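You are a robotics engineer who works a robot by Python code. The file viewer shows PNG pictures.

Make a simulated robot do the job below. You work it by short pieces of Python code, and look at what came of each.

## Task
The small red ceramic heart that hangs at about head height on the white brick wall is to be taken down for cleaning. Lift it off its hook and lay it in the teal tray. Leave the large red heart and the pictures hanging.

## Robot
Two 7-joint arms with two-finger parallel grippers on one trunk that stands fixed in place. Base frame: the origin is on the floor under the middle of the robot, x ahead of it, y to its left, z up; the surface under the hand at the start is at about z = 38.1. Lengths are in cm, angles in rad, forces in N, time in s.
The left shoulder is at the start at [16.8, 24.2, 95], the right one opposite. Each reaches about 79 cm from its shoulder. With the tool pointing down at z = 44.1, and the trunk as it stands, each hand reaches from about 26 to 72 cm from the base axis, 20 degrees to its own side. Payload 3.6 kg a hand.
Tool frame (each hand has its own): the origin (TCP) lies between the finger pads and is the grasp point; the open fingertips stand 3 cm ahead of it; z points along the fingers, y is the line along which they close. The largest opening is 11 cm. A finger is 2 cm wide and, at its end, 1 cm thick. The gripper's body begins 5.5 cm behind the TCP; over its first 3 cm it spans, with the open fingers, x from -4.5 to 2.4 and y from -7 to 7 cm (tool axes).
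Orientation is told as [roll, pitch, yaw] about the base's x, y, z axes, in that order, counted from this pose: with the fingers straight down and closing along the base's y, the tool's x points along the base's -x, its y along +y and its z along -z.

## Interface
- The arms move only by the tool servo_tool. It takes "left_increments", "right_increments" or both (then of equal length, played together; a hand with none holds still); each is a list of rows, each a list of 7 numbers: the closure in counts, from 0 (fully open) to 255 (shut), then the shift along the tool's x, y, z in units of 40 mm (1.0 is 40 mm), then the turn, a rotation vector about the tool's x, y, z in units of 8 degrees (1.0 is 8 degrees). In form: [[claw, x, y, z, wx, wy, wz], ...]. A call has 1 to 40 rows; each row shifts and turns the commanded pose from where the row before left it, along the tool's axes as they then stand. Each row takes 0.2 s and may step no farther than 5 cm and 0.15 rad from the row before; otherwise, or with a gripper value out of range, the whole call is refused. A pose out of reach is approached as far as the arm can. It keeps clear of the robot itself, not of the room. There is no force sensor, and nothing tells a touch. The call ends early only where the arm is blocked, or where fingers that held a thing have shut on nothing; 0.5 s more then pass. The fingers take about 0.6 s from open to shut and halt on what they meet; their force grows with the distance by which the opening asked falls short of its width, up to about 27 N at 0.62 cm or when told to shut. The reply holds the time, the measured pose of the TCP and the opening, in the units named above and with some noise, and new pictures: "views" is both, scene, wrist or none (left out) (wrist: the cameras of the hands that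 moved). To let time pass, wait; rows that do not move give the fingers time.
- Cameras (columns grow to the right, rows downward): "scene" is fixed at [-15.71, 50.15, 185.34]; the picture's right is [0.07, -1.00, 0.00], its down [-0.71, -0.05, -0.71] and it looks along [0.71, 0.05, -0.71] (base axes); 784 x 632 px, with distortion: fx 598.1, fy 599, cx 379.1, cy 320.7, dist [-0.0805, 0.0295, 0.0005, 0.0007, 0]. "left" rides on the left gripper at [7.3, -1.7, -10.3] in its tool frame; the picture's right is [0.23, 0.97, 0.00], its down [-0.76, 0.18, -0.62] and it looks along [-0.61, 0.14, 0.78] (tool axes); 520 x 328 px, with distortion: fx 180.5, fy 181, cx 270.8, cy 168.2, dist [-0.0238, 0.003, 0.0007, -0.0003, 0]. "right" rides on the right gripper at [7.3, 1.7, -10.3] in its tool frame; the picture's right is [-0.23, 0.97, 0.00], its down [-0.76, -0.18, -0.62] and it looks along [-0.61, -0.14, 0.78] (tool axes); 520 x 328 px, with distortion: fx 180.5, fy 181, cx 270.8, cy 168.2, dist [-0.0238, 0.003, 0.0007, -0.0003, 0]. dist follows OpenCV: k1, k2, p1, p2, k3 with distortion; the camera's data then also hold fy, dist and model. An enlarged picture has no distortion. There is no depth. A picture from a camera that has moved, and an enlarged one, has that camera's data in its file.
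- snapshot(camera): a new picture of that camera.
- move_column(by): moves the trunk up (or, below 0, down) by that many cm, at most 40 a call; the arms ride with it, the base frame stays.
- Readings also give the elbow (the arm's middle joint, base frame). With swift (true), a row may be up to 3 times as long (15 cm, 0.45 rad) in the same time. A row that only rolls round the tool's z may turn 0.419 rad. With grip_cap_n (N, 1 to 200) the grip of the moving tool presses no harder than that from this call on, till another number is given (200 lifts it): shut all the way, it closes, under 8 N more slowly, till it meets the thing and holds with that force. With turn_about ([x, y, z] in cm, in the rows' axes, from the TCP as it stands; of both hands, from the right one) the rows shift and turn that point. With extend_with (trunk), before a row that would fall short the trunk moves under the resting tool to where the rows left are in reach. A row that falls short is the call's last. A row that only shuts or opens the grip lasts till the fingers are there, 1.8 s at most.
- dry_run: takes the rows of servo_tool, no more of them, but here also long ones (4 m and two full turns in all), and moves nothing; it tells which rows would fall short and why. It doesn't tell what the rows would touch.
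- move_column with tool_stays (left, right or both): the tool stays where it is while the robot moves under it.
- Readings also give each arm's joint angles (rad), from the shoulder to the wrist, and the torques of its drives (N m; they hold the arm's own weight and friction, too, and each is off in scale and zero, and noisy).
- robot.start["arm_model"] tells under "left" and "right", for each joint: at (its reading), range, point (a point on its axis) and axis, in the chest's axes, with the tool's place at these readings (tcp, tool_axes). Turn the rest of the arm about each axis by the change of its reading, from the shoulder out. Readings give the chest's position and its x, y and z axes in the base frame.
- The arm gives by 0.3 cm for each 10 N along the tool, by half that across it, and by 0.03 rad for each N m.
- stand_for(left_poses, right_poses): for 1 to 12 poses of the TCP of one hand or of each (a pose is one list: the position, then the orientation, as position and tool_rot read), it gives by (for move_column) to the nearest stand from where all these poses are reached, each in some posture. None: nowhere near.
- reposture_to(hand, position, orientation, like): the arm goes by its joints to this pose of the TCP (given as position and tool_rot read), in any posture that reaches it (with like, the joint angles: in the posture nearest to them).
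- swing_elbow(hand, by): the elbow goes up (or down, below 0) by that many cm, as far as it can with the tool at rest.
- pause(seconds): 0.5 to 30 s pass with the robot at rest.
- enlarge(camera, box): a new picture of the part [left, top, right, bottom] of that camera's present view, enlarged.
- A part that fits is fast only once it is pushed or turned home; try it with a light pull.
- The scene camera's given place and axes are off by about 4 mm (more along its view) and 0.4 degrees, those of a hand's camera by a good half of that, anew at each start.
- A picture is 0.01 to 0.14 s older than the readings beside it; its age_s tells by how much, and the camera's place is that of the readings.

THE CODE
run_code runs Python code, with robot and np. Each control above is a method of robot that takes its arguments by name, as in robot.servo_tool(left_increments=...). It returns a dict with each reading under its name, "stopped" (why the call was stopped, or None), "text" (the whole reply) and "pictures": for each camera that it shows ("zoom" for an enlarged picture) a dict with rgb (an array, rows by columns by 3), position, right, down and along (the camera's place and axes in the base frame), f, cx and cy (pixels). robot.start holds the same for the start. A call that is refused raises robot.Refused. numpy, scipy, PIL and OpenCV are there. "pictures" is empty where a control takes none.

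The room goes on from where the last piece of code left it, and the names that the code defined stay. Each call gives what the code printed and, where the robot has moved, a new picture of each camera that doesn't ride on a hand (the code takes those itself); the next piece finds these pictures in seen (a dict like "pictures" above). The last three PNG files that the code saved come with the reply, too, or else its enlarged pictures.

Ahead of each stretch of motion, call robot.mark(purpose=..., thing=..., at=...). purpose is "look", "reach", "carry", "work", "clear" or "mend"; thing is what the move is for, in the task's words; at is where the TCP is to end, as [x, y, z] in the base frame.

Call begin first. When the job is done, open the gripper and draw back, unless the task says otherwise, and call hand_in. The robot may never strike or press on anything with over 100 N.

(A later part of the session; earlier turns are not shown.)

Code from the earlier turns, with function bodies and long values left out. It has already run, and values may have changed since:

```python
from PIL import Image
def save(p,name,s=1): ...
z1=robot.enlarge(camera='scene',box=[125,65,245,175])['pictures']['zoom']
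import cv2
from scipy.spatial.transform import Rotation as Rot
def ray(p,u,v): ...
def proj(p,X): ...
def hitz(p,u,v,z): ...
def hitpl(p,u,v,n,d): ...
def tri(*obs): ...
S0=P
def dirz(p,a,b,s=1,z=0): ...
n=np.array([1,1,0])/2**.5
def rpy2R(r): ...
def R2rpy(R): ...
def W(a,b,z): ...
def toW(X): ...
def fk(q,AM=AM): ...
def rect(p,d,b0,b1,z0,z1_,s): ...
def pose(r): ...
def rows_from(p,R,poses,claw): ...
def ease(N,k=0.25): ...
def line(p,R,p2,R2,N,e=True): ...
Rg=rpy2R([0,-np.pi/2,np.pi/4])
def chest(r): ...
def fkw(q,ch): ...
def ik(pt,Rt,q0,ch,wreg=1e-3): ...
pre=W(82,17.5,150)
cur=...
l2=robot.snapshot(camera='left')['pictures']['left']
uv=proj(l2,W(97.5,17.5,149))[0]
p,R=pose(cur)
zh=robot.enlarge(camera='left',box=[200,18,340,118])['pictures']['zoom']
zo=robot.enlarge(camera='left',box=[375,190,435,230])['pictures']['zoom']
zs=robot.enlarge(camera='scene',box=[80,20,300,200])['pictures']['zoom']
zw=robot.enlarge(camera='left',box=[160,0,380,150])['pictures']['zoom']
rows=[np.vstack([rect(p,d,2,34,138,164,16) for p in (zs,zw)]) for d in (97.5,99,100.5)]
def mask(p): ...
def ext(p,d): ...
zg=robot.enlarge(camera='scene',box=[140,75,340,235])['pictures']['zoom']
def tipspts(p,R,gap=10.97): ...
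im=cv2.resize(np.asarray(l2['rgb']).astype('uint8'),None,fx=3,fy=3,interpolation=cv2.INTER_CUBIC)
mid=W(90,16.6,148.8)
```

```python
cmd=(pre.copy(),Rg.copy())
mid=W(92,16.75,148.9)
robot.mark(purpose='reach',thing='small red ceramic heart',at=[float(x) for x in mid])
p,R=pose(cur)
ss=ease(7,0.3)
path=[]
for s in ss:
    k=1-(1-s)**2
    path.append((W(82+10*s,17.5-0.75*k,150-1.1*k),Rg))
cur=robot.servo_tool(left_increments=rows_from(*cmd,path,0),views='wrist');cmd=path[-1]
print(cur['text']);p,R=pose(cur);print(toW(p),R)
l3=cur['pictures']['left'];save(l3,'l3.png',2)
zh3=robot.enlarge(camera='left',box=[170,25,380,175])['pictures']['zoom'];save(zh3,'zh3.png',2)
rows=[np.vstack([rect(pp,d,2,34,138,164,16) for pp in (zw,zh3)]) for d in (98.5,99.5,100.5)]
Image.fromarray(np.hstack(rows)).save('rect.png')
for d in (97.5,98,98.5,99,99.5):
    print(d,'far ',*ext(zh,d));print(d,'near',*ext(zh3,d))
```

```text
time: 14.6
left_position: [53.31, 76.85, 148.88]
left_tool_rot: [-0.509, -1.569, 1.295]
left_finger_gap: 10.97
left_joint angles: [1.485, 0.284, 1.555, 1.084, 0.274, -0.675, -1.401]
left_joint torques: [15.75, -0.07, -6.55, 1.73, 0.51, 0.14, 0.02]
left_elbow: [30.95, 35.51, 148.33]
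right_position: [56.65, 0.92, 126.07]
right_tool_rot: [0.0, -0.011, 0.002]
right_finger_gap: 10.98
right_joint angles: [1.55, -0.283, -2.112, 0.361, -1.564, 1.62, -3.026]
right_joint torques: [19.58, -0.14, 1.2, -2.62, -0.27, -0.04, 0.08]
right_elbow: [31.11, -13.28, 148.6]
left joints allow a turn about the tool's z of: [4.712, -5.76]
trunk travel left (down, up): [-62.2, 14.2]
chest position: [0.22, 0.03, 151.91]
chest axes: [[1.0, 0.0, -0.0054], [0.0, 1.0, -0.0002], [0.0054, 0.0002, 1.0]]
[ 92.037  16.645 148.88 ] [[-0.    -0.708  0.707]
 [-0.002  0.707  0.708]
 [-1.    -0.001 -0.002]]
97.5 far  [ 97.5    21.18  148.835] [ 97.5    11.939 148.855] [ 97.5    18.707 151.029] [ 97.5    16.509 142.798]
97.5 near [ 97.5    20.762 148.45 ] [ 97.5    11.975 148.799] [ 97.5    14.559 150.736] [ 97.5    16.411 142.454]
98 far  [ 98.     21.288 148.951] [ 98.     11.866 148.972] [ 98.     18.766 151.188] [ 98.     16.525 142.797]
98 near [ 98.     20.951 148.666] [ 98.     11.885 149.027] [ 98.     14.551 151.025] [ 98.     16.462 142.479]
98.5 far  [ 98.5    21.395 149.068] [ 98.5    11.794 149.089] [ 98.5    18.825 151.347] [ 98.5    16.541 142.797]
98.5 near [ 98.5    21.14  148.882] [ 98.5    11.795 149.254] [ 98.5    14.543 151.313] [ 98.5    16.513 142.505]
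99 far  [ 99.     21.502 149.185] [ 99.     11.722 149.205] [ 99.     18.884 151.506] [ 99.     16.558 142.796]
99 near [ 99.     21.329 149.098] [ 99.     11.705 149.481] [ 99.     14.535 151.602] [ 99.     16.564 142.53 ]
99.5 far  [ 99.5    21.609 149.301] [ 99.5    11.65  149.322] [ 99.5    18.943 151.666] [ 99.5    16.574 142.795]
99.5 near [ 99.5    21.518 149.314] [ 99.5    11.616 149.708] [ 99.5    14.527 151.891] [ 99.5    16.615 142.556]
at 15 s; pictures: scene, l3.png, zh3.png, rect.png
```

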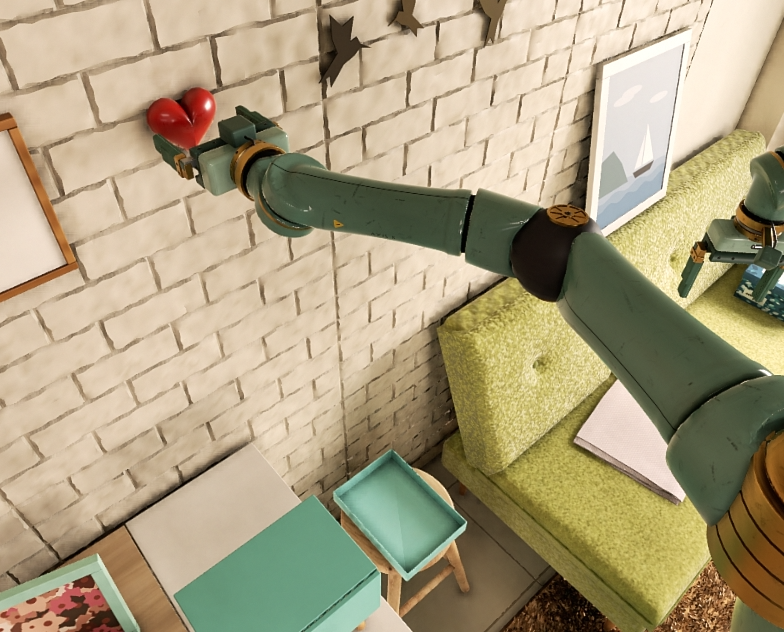

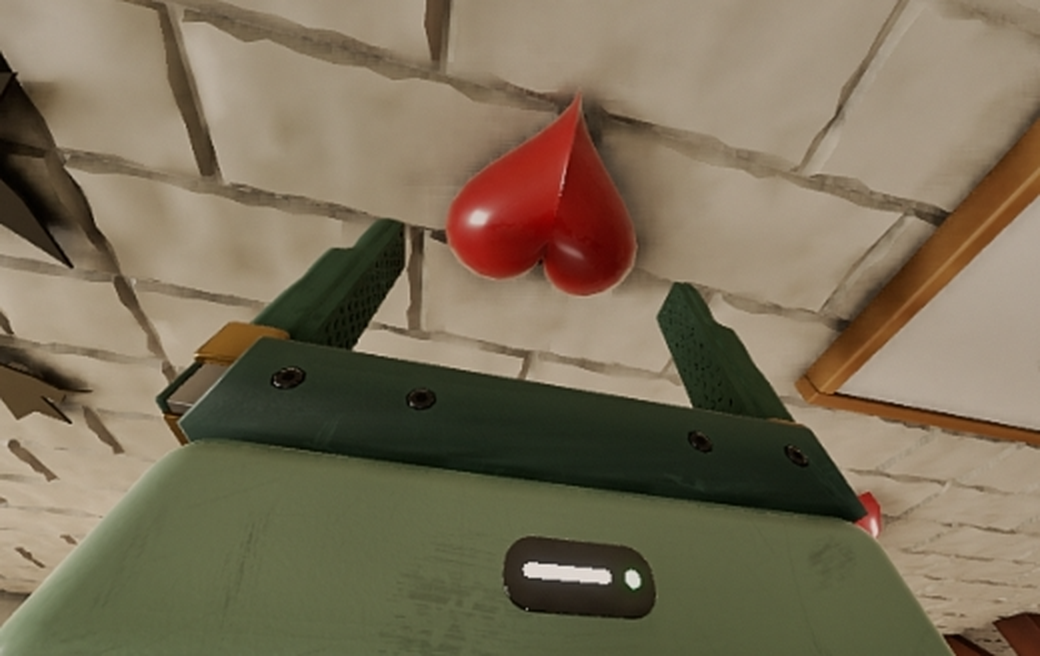

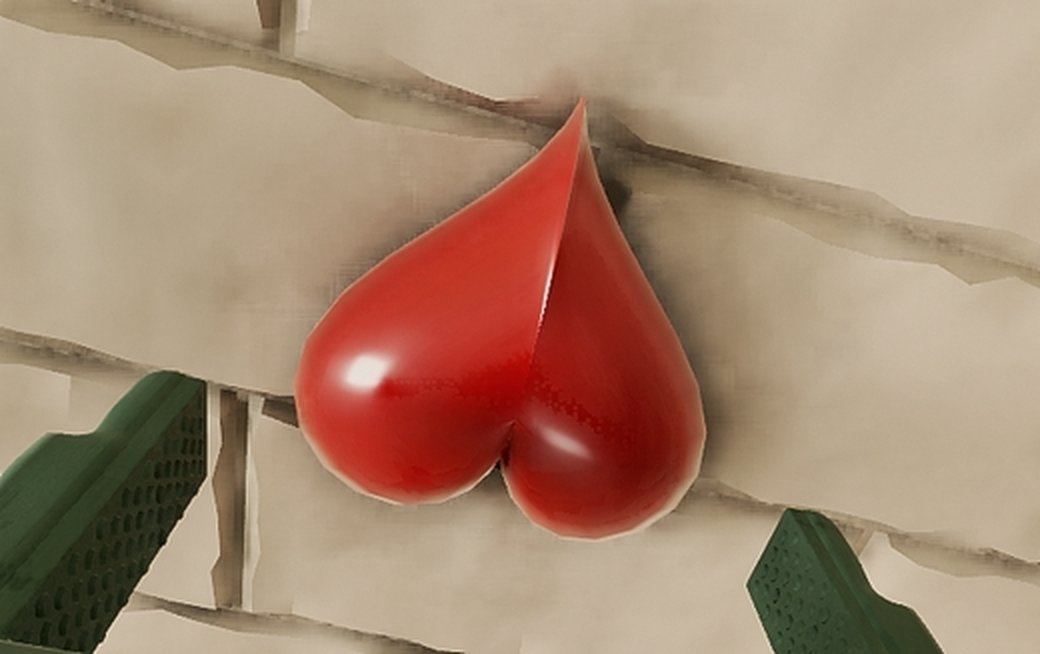

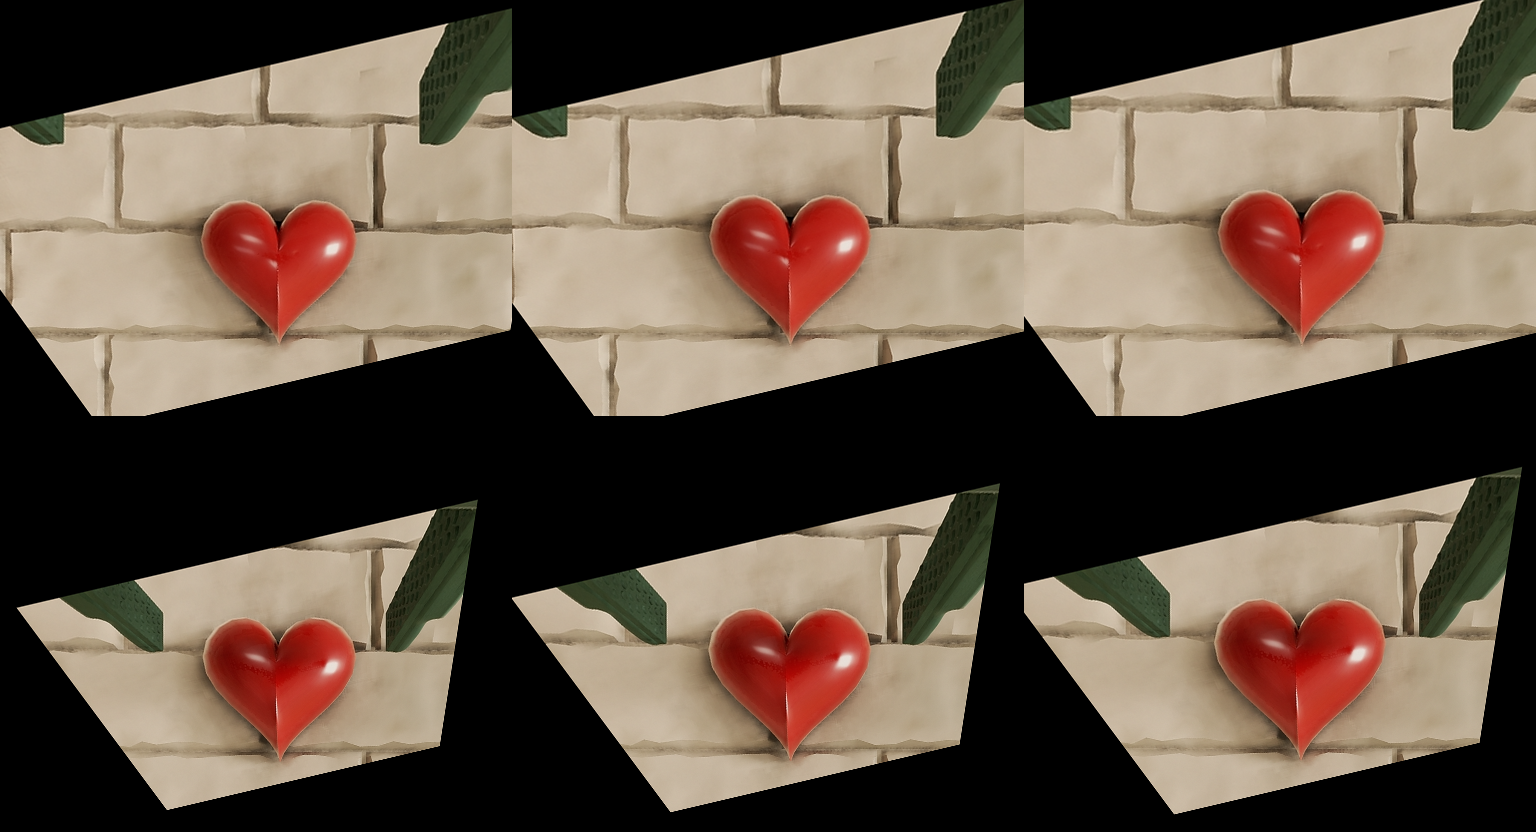

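```python
for A,B in [((345,78),(355,116)),((170,27),(180,69)),((1000,264),(972,283)),((181,508),(215,487)),((240,420),(261,412)),((582,53),(585,96))]:
    X,e=tri((zh,A[0]/2,A[1]/2),(zh3,B[0]/2,B[1]/2));print(toW(X),e,proj(z1,X))
def hp(im):
    g=cv2.cvtColor(im,cv2.COLOR_RGB2GRAY).astype('float32');g=cv2.GaussianBlur(g,(0,0),1.5)-cv2.GaussianBlur(g,(0,0),10);return (g-g.mean())/g.std()
for nm,pa,pb in (('hand-hand',zw,l3),('scene-far',zs,zw),('scene-near',zs,l3)):
    for box in ((22,32,141,148),(2,11,141,148)):
        ds=np.arange(98.5,102,0.1)
        sc=[(hp(rect(pa,d,*box,16))*hp(rect(pb,d,*box,16))).mean() for d in ds]
        print(nm,box,ds[np.argmax(sc)],max(sc))
# fingertip corners as the hand camera sees them
for uv in [(207,381),(206,474),(789,508),(748,583)]:
    print(toW(hitpl(zh3,uv[0]/2,uv[1]/2,n,95.04)))
zg=robot.enlarge(camera='scene',box=[135,75,285,195])['pictures']['zoom'];save(zg,'zg.png')
```

```text
[ 99.744  12.375 143.823] [0.027479468962111387, 0.02747946896210565] [[563.4   414.896]]
[ 99.879   9.033 143.838] [0.025508313595986064, 0.02550831359599716] [[672.072 372.145]]
[ 99.948  26.109 143.794] [0.041060886335656105, 0.04106088633566351] [[ 56.109 595.301]]
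[ 99.39    9.809 152.521] [0.06934231996722497, 0.0693423199672052] [[593.105  56.22 ]]
[ 99.707  10.87  150.381] [6.747845849297527e-05, 6.747845849639879e-05] [[565.455 150.569]]
[ 99.213  16.641 142.448] [0.028756076415532187, 0.028756076415542457] [[437.486 525.649]]
hand-hand (22, 32, 141, 148) 100.69999999999987 0.8342743
hand-hand (2, 11, 141, 148) 101.8999999999998 0.3742532
scene-far (22, 32, 141, 148) 100.09999999999991 0.5261948
scene-far (2, 11, 141, 148) 99.59999999999994 0.17632572
scene-near (22, 32, 141, 148) 100.09999999999991 0.4845583
scene-near (2, 11, 141, 148) 99.49999999999994 0.3482832
[ 95.04   10.948 147.748]
[ 95.04   10.927 149.604]
[ 95.04   22.044 147.753]
[ 95.04   22.021 149.605]
at 15 s; pictures: zg.png
```

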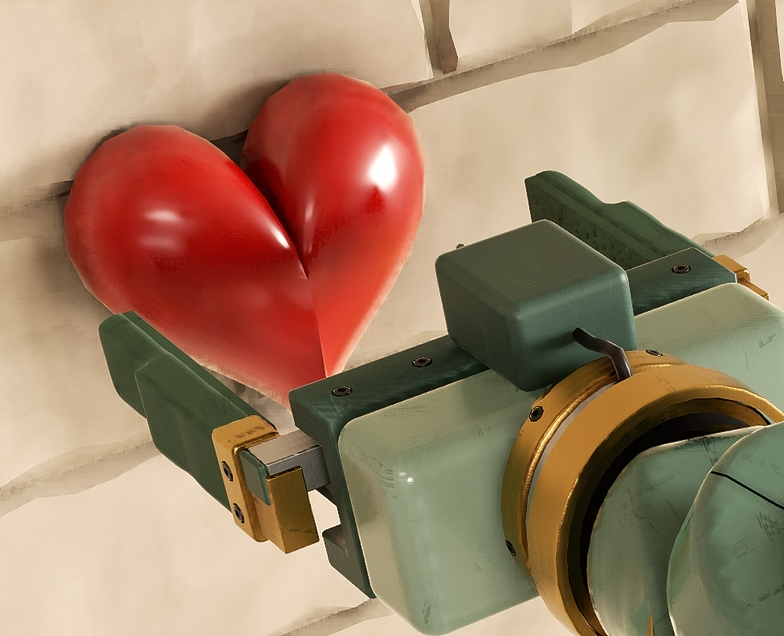

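```python
g=W(96.5,16.75,149.0)
robot.mark(purpose='reach',thing='small red ceramic heart',at=[float(x) for x in g])
path=line(*cmd,g,Rg,6)
cur=robot.servo_tool(left_increments=rows_from(*cmd,path,0),views='wrist');cmd=path[-1]
print(cur['stopped'],cur['left_joint torques'],cur['left_joint angles']);p,R=pose(cur);print(toW(p),R)
l4=cur['pictures']['left'];save(l4,'l4.png',2)
zh4=robot.enlarge(camera='left',box=[170,55,380,195])['pictures']['zoom'];save(zh4,'zh4.png',2)
zg=robot.enlarge(camera='scene',box=[125,75,265,185])['pictures']['zoom'];save(zg,'zg.png')
for d in (98,98.5,99): print(d,*ext(zh4,d))
```

```text
None [15.25, 0.77, -4.7, 1.5, 0.39, 0.11, -0.07] [1.47, 0.503, 1.484, 0.634, 0.246, -0.401, -1.445]
[ 96.52   16.744 148.98 ] [[-0.    -0.705  0.71 ]
 [-0.002  0.71   0.705]
 [-1.    -0.001 -0.002]]
98 [ 98.     20.983 148.718] [ 98.     12.217 148.654] [ 98.     14.019 150.878] [ 98.     16.586 142.628]
98.5 [ 98.5    21.233 149.012] [ 98.5    12.1   148.945] [ 98.5    13.978 151.262] [ 98.5    16.652 142.666]
99 [ 99.     21.484 149.305] [ 99.     11.983 149.236] [ 99.     13.937 151.646] [ 99.     16.719 142.704]
at 17 s; pictures: scene, l4.png, zh4.png, zg.png
```

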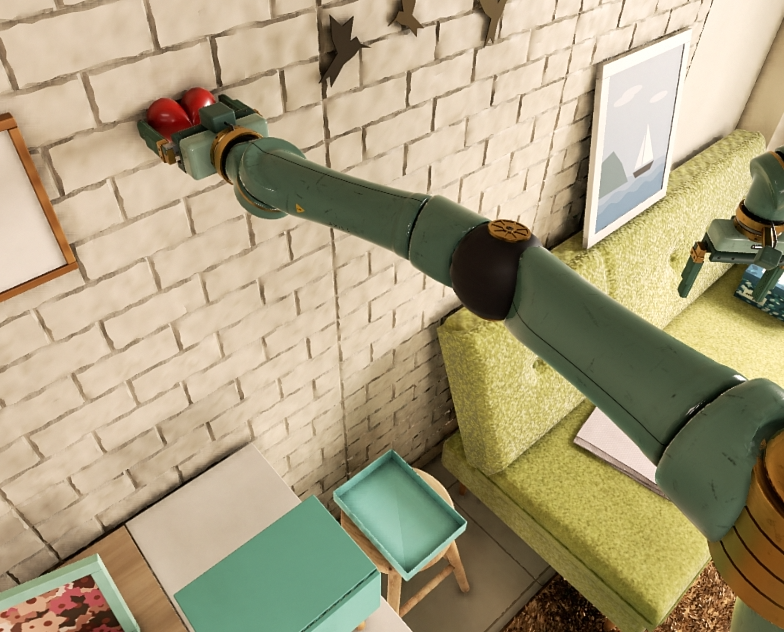

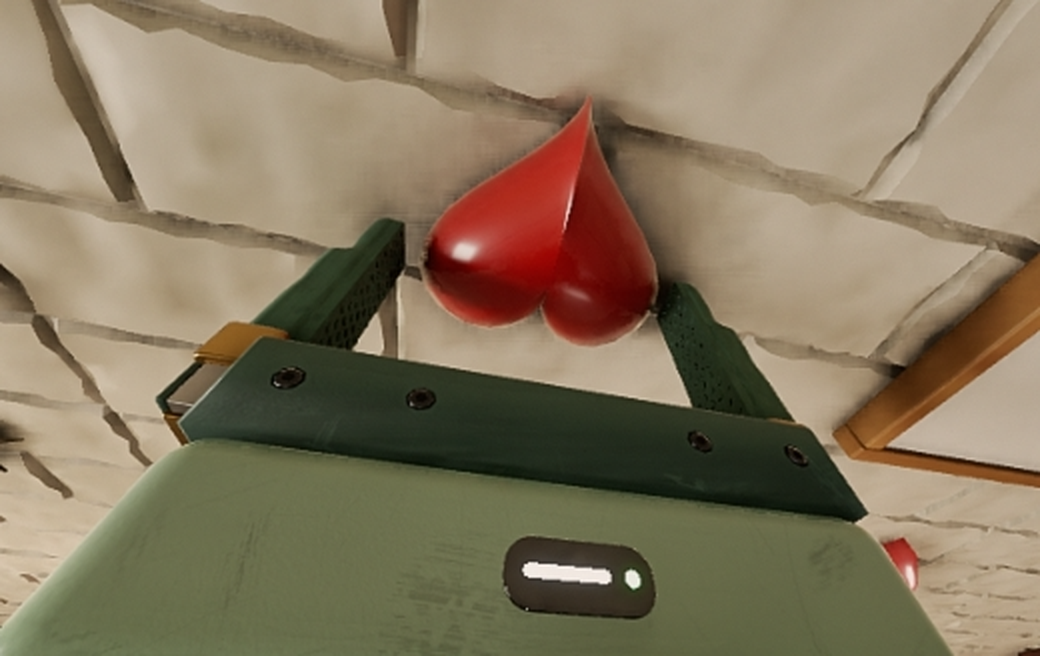

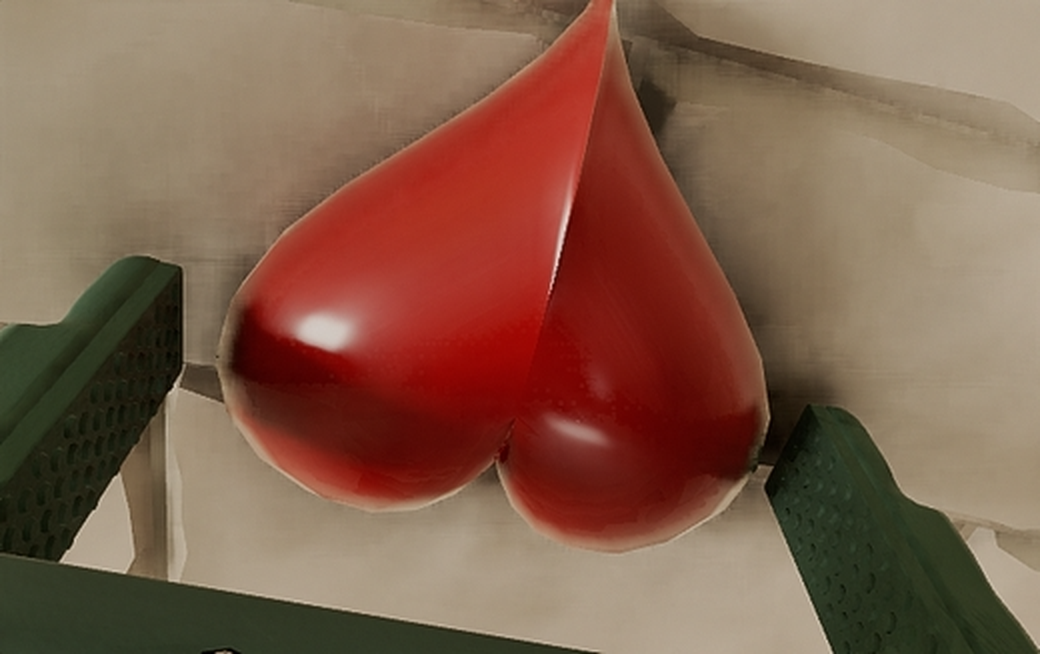

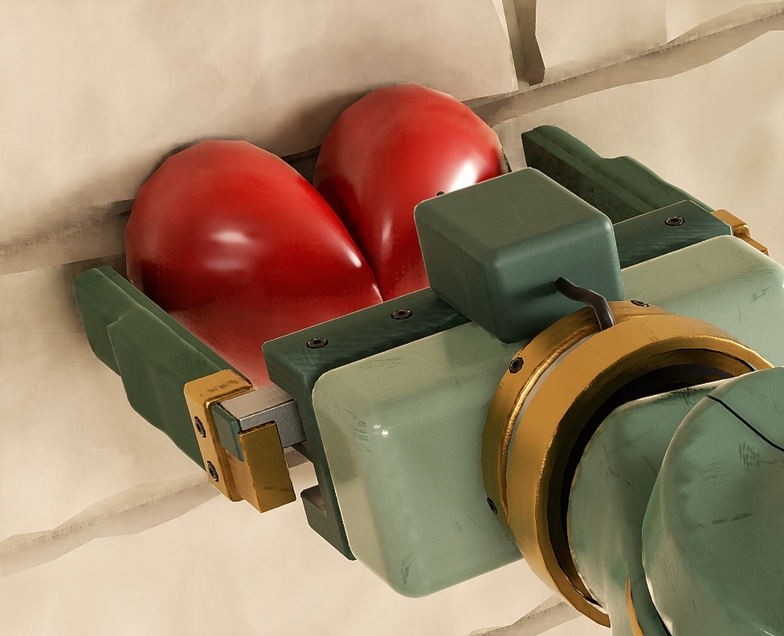

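```python
for d in (98,98.5,99,99.5):
    out=[]
    for pp,A,B in ((zh,(277,385),(723,470)),(zh3,(293,390),(705,465)),(zh4,(217,355),(768,445))):
        a_=toW(hitpl(pp,A[0]/2,A[1]/2,n,d));b_=toW(hitpl(pp,B[0]/2,B[1]/2,n,d));out.append((round(a_[1],2),round(b_[1],2),round(b_[1]-a_[1],2)))
    print(d,np.array(out).ravel())
for A,B,C_ in [((345,78),(355,116),(452,111)),((170,27),(180,69),(344,79))]:
    X,e=tri((zh,A[0]/2,A[1]/2),(zh3,B[0]/2,B[1]/2),(l4,C_[0]/2,C_[1]/2));print(toW(X),e)
X,e=tri((zh,345/2,78/2),(zh3,355/2,116/2),(z1,566,415));print(toW(X),e)
print('fingertips in scene',proj(zg,tipspts(p,R)))
za=robot.enlarge(camera='scene',box=[130,105,170,145])['pictures']['zoom'];save(za,'za.png')
```

```text
98 [11.86 21.4   9.54 11.9  21.26  9.36 12.04 21.15  9.11]
98.5 [11.78 21.51  9.72 11.81 21.46  9.65 11.92 21.41  9.49]
99 [11.71 21.62  9.91 11.72 21.66  9.94 11.8  21.67  9.87]
99.5 [11.64 21.73 10.09 11.63 21.85 10.23 11.67 21.93 10.26]
[100.073  12.368 143.866] [0.06855797371642103, 0.009561686748210611, 0.07593169766501934]
[100.179   8.945 143.835] [0.003578074029929433, 0.05830755294425325, 0.05508180305295778]
[ 99.672  12.37  143.825] [0.016354173630888383, 0.04166565304773305, 0.03080620782897346]
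fingertips in scene [[500.103 120.931]
 [ 92.488 252.431]
 [515.596 196.809]
 [116.402 330.87 ]]
at 17 s; pictures: za.png
```

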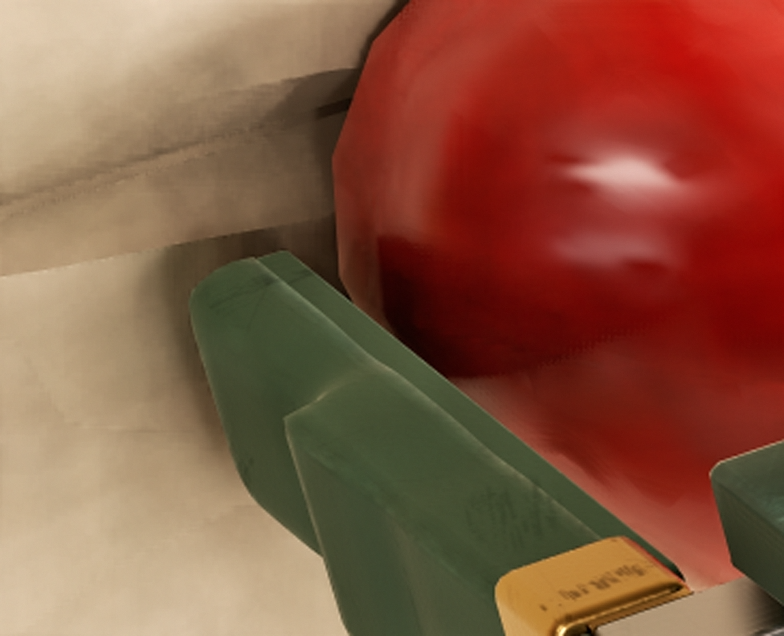

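```python
g=W(96.72,16.8,149.0)
robot.mark(purpose='reach',thing='small red ceramic heart',at=[float(x) for x in g])
path=line(*cmd,g,Rg,2,False)
rows=rows_from(*cmd,path,0)+[[255,0,0,0,0,0,0]]
cur=robot.servo_tool(left_increments=rows,grip_cap_n=20,views='wrist');cmd=path[-1]
print(cur['text']);p,R=pose(cur);print(toW(p),R)
l5=cur['pictures']['left'];save(l5,'l5.png',2)
zh5=robot.enlarge(camera='left',box=[170,35,380,195])['pictures']['zoom'];save(zh5,'zh5.png',2)
zg=robot.enlarge(camera='scene',box=[125,75,265,185])['pictures']['zoom'];save(zg,'zg.png')
```

```text
time: 18.6
left_position: [56.63, 80.24, 148.99]
left_tool_rot: [-0.254, -1.565, 1.038]
left_finger_gap: 9.9
left_joint angles: [1.473, 0.525, 1.478, 0.585, 0.234, -0.372, -1.445]
left_joint torques: [15.61, 1.2, -4.44, 2.13, 0.4, 0.1, -0.02]
left_elbow: [27.38, 42.32, 148.48]
right_position: [56.64, 0.94, 126.06]
right_tool_rot: [0.0, -0.011, 0.002]
right_finger_gap: 10.98
right_joint angles: [1.55, -0.283, -2.112, 0.361, -1.564, 1.621, -3.026]
right_joint torques: [20.21, 0.56, 1.44, -1.86, -0.27, -0.06, 0.08]
right_elbow: [31.11, -13.28, 148.6]
left joints allow a turn about the tool's z of: [5.585, -5.585]
trunk travel left (down, up): [-62.2, 14.2]
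chest position: [0.23, 0.05, 151.91]
chest axes: [[1.0, 0.0, -0.0055], [0.0, 1.0, -0.0004], [0.0055, 0.0004, 1.0]]
[ 96.782  16.695 148.99 ] [[-0.003 -0.706  0.708]
 [-0.005  0.708  0.706]
 [-1.    -0.001 -0.006]]
at 19 s; pictures: scene, l5.png, zh5.png, zg.png
```

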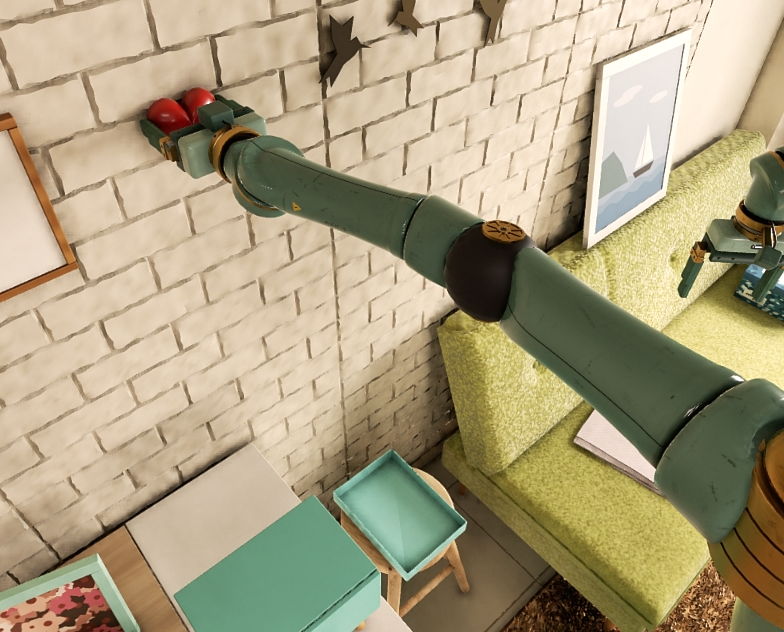

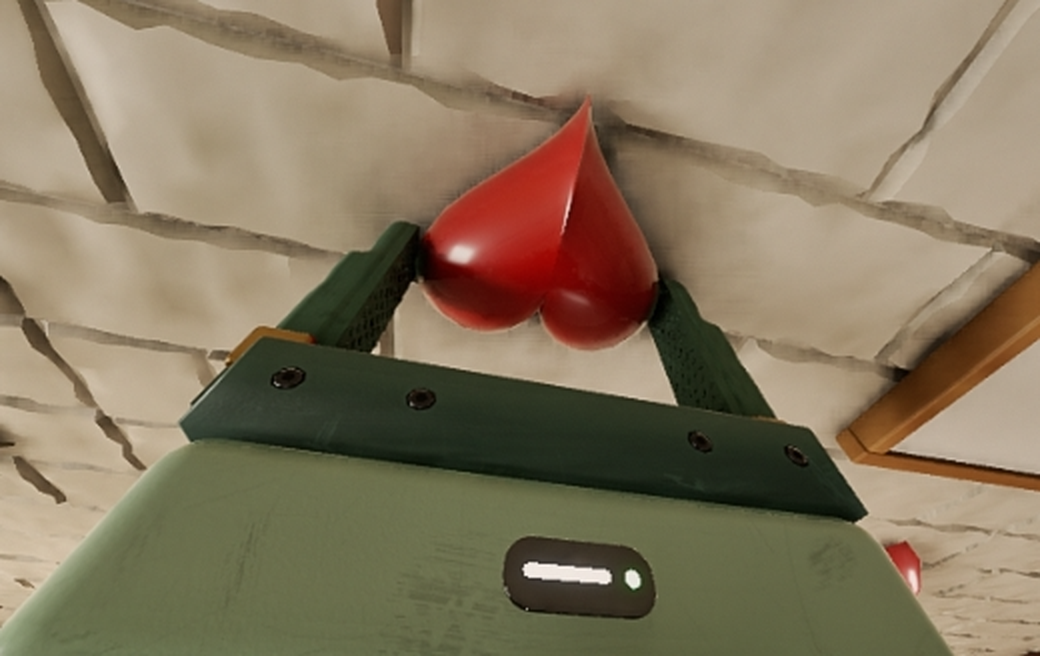

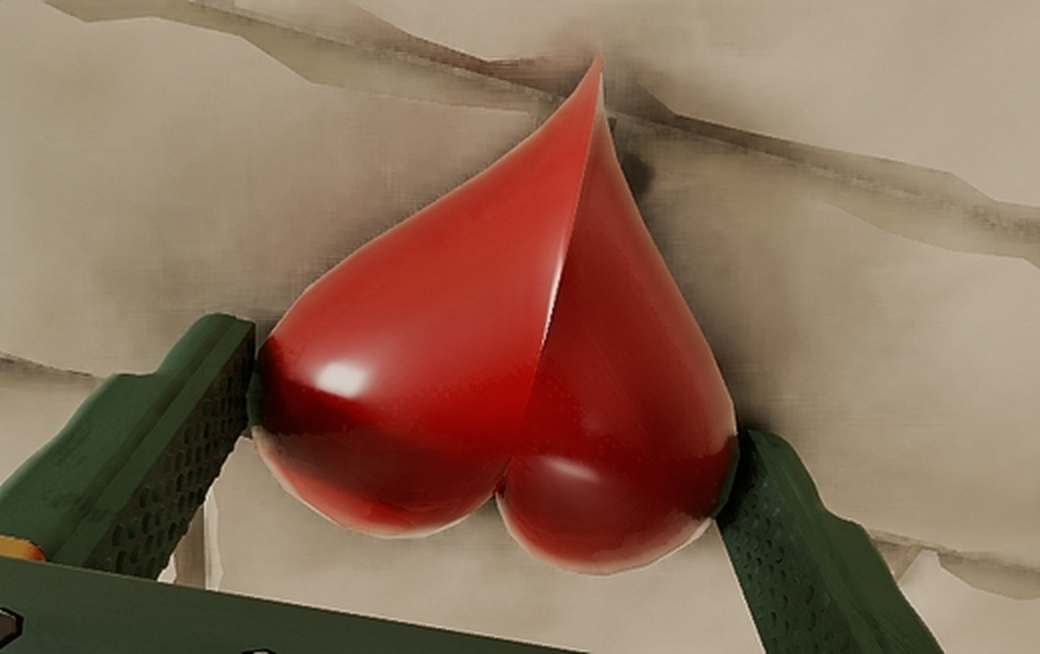

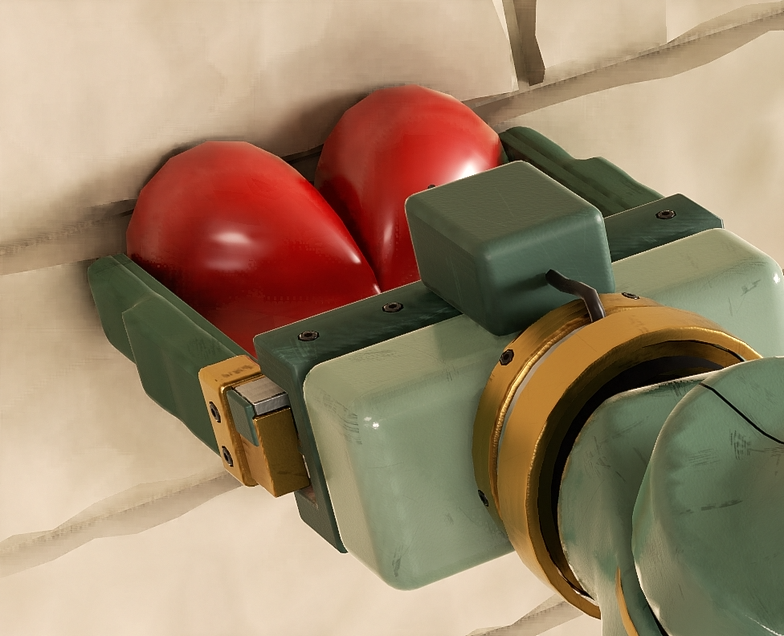

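```python
g=W(96.55,16.8,151.0)
robot.mark(purpose='carry',thing='small red ceramic heart',at=[float(x) for x in g])
path=line(*cmd,g,Rg,5)
cur=robot.servo_tool(left_increments=rows_from(*cmd,path,255),views='wrist');cmd=path[-1]
def rep():
    global p,R
    p,R=pose(cur);print(cur['stopped'],toW(p),cur['left_tool_rot'],'gap',cur['left_finger_gap'],'\nq',cur['left_joint angles'],'\ntau',cur['left_joint torques'],'\nelbow',toW(np.array(cur['left_elbow'])),cur['chest position'])
rep()
l6=cur['pictures']['left']
zh6=robot.enlarge(camera='left',box=[170,35,380,195])['pictures']['zoom'];save(zh6,'zh6.png',2)
zg=robot.enlarge(camera='scene',box=[125,65,265,175])['pictures']['zoom'];save(zg,'zg.png')
```

```text
None [ 96.626  16.85  150.95 ] [-0.044, -1.565, 0.827] gap 9.9 
q [1.525, 0.51, 1.496, 0.623, 0.127, -0.4, -1.386] 
tau [16.35, 0.62, -4.63, 1.4, 0.48, 0.33, 0.03] 
elbow [ 49.13    9.829 149.6  ] [0.24, 0.05, 151.91]
at 20 s; pictures: scene, zh6.png, zg.png
```

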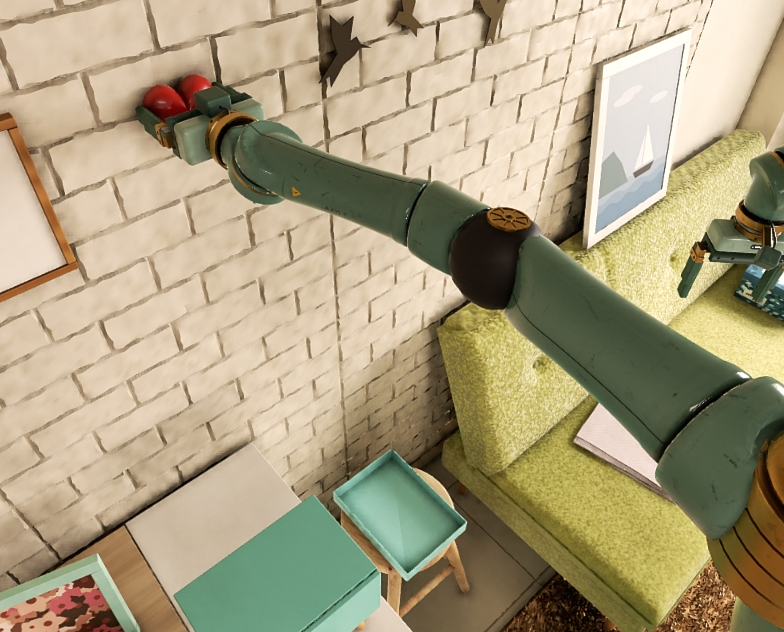

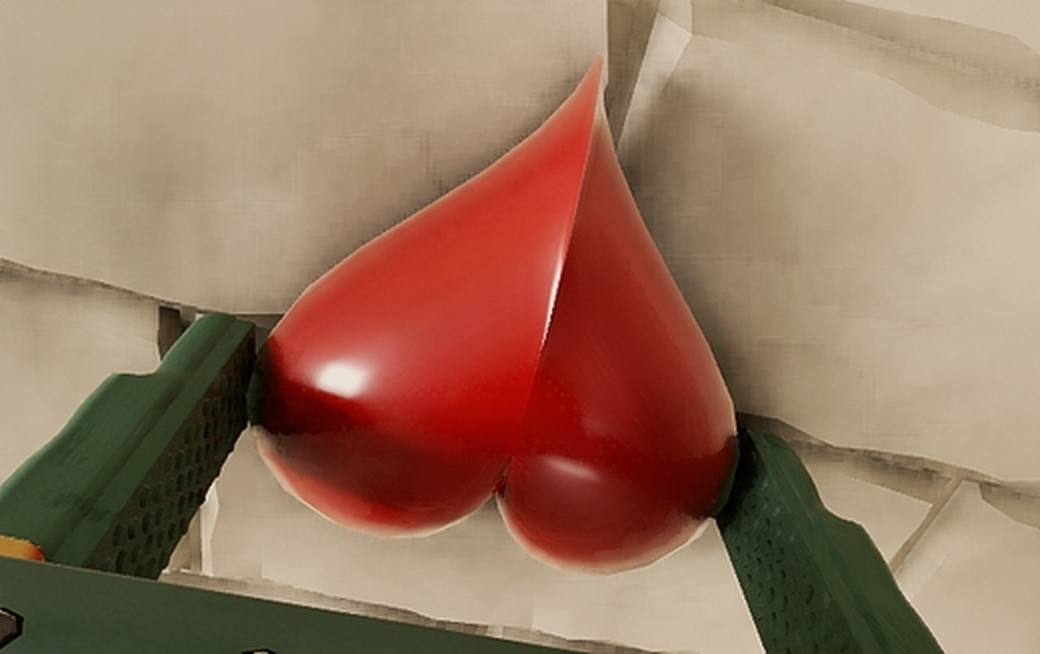

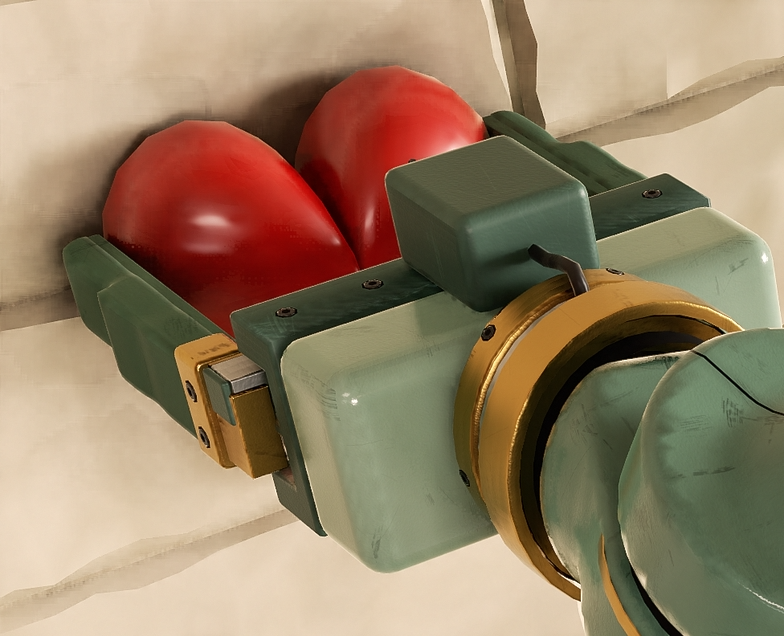

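```python
g=W(93.5,16.8,151.7)
robot.mark(purpose='carry',thing='small red ceramic heart',at=[float(x) for x in g])
path=[(W(a,16.8,z),Rg) for a,z in ((96.45,151.25),(96.15,151.5),(95.6,151.65),(94.8,151.7),(94.0,151.7),(93.5,151.7))]
cur=robot.servo_tool(left_increments=rows_from(*cmd,path,255),views='wrist');cmd=path[-1]
rep()
l7=cur['pictures']['left']
zh7=robot.enlarge(camera='left',box=[170,35,380,195])['pictures']['zoom'];save(zh7,'zh7.png',2)
zg=robot.enlarge(camera='scene',box=[125,65,265,175])['pictures']['zoom'];save(zg,'zg.png')
Rd=rpy2R([0,0,np.pi/4])
def bez(P,s):
    P=[np.array(x,float) for x in P]
    while len(P)>1: P=[a*(1-s)+b*s for a,b in zip(P,P[1:])]
    return P[0]
def sm(x): x=np.clip(x,0,1);return x*x*(3-2*x)
wv=Rot.from_matrix(Rg.T@Rd).as_rotvec()
end=W(68,-4.8,121)
path=[(bez([cmd[0],W(83,16.8,151.7),W(70,-2,134),end],s),Rg@Rot.from_rotvec(wv*(0.5*sm((s-0.05)/0.95)+0.5*np.clip((s-0.05)/0.95,0,1))).as_matrix()) for s in ease(22)]
print(robot.dry_run(left_increments=rows_from(*cmd,path,255))['text'])
q=np.array(cur['left_joint angles']);ch=chest(cur)
for pp,RR in path:
    q,e=ik(pp,RR,q,ch,0.3);print(toW(pp),q,round(e,2))
```

```text
None [ 93.437  16.801 151.76 ] [-0.157, -1.566, 0.939] gap 9.9 
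q [1.573, 0.342, 1.559, 0.974, 0.143, -0.614, -1.386] 
tau [16.74, -0.01, -6.61, 0.5, 0.58, 0.39, -0.03] 
elbow [ 48.034   4.773 150.34 ] [0.16, 0.04, 151.71]
every row is in reach
[ 93.327  16.798 151.698] [ 1.589  0.375  1.551  0.91   0.112 -0.579 -1.382] 0.0
[ 92.804  16.773 151.675] [ 1.59   0.352  1.554  0.958  0.121 -0.608 -1.38 ] 0.0
[ 91.926  16.666 151.573] [ 1.591  0.314  1.559  1.033  0.138 -0.652 -1.378] 0.0
[ 90.682  16.388 151.305] [ 1.618  0.264  1.583  1.128  0.079 -0.705 -1.346] 0.0
[ 89.067  15.826 150.756] [ 1.657  0.203  1.614  1.237 -0.008 -0.759 -1.305] 0.0
[ 87.08   14.863 149.796] [ 1.704  0.133  1.651  1.349 -0.129 -0.802 -1.255] 0.0
[ 85.098  13.638 148.545] [ 1.75   0.067  1.687  1.441 -0.268 -0.825 -1.197] 0.0
[ 83.137  12.198 147.032] [ 1.791  0.007  1.723  1.511 -0.425 -0.832 -1.123] 0.0
[ 81.215  10.59  145.288] [ 1.824 -0.047  1.76   1.56  -0.595 -0.834 -1.026] 0.0
[ 79.351   8.858 143.343] [ 1.846 -0.092  1.793  1.588 -0.77  -0.842 -0.901] 0.0
[ 77.562   7.05  141.225] [ 1.853 -0.13   1.822  1.594 -0.936 -0.868 -0.752] 0.0
[ 75.867   5.211 138.965] [ 1.847 -0.159  1.848  1.582 -1.08  -0.915 -0.596] 0.0
[ 74.282   3.387 136.592] [ 1.832 -0.177  1.874  1.552 -1.196 -0.978 -0.444] 0.0
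[ 72.827   1.625 134.136] [ 1.81  -0.183  1.904  1.506 -1.285 -1.048 -0.305] 0.0
[ 71.518  -0.029 131.626] [ 1.783 -0.179  1.938  1.446 -1.352 -1.119 -0.179] 0.0
[ 70.373  -1.53  129.093] [ 1.751 -0.164  1.974  1.375 -1.4   -1.186 -0.067] 0.0
[ 69.412  -2.831 126.565] [ 1.713 -0.14   2.01   1.294 -1.434 -1.247  0.033] 0.0
[ 68.773  -3.714 124.522] [ 1.678 -0.116  2.039  1.223 -1.454 -1.289  0.105] 0.0
[ 68.376  -4.271 122.96 ] [ 1.648 -0.095  2.06   1.166 -1.465 -1.317  0.154] 0.0
[ 68.148  -4.593 121.864] [ 1.626 -0.079  2.073  1.124 -1.471 -1.334  0.187] 0.0
[ 68.034  -4.752 121.215] [ 1.613 -0.07   2.081  1.1   -1.474 -1.342  0.204] 0.0
[ 68.   -4.8 121. ] [ 1.608 -0.066  2.083  1.091 -1.475 -1.345  0.21 ] 0.0
at 22 s; pictures: scene, zh7.png, zg.png
```

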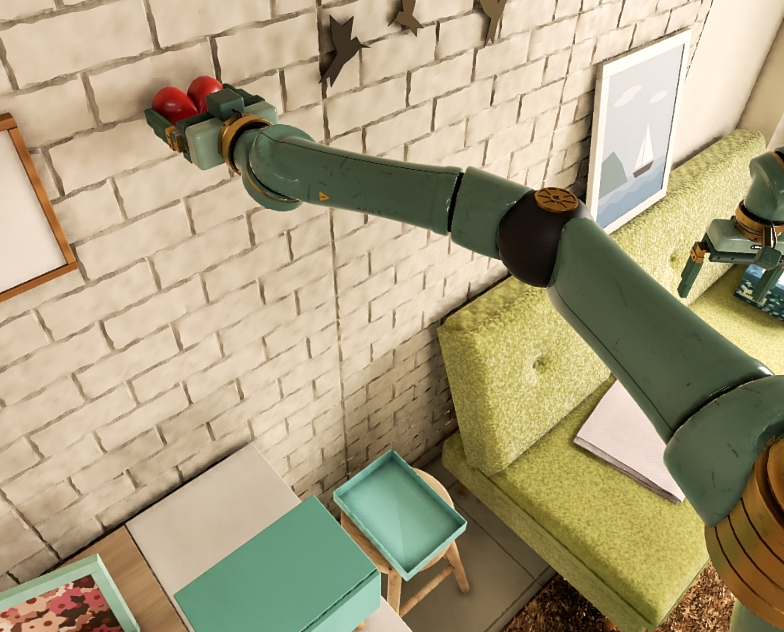

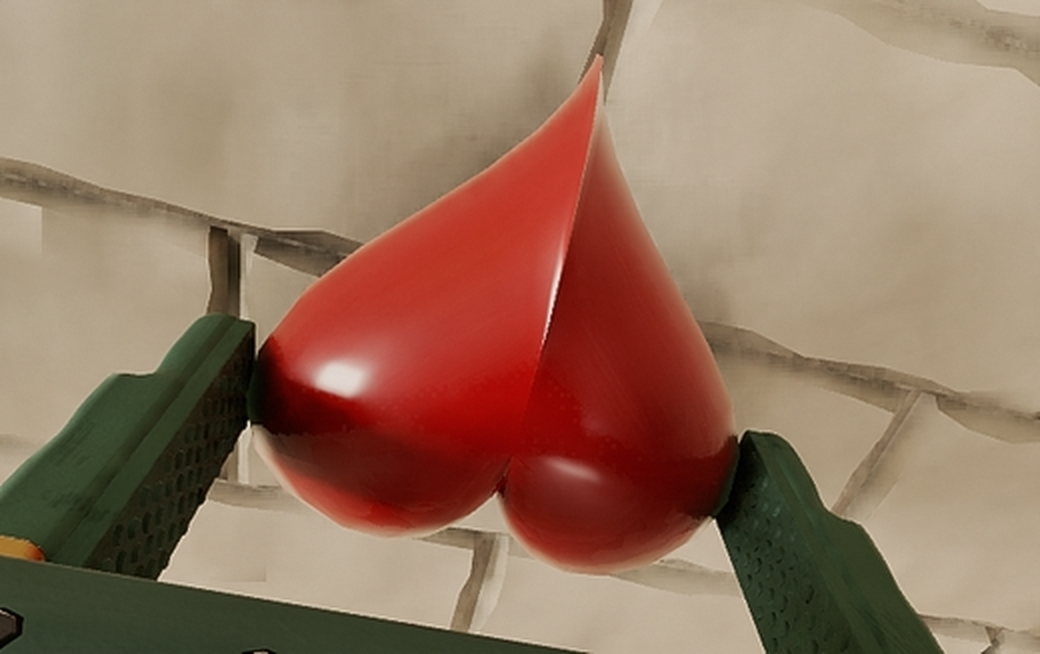

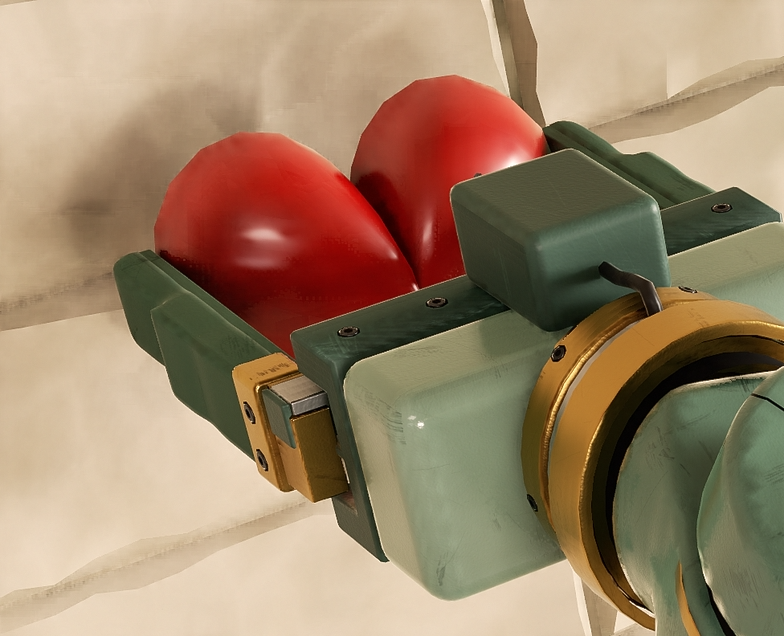

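```python
robot.mark(purpose='carry',thing='small red ceramic heart',at=[float(x) for x in end])
cur=robot.servo_tool(left_increments=rows_from(*cmd,path,255),views='wrist');cmd=path[-1]
rep()
l8=cur['pictures']['left'];save(l8,'l8.png',2)
zh8=robot.enlarge(camera='left',box=[170,35,380,195])['pictures']['zoom'];save(zh8,'zh8.png',2)
uv=proj(S0,p)[0]
zg=robot.enlarge(camera='scene',box=[int(uv[0]-65),int(uv[1]-55),int(uv[0]+65),int(uv[1]+55)])['pictures']['zoom'];save(zg,'zg.png')
```

```text
None [ 67.861  -4.646 120.95 ] [0.0, 0.003, 0.785] gap 9.89 
q [1.625, -0.047, 2.124, 1.072, -1.529, -1.323, 0.22] 
tau [18.83, -1.3, -6.08, -1.02, -0.03, 0.01, 0.02] 
elbow [ 41.55  -5.77 150.45] [0.17, 0.05, 151.73]
at 27 s; pictures: scene, l8.png, zh8.png, zg.png
```

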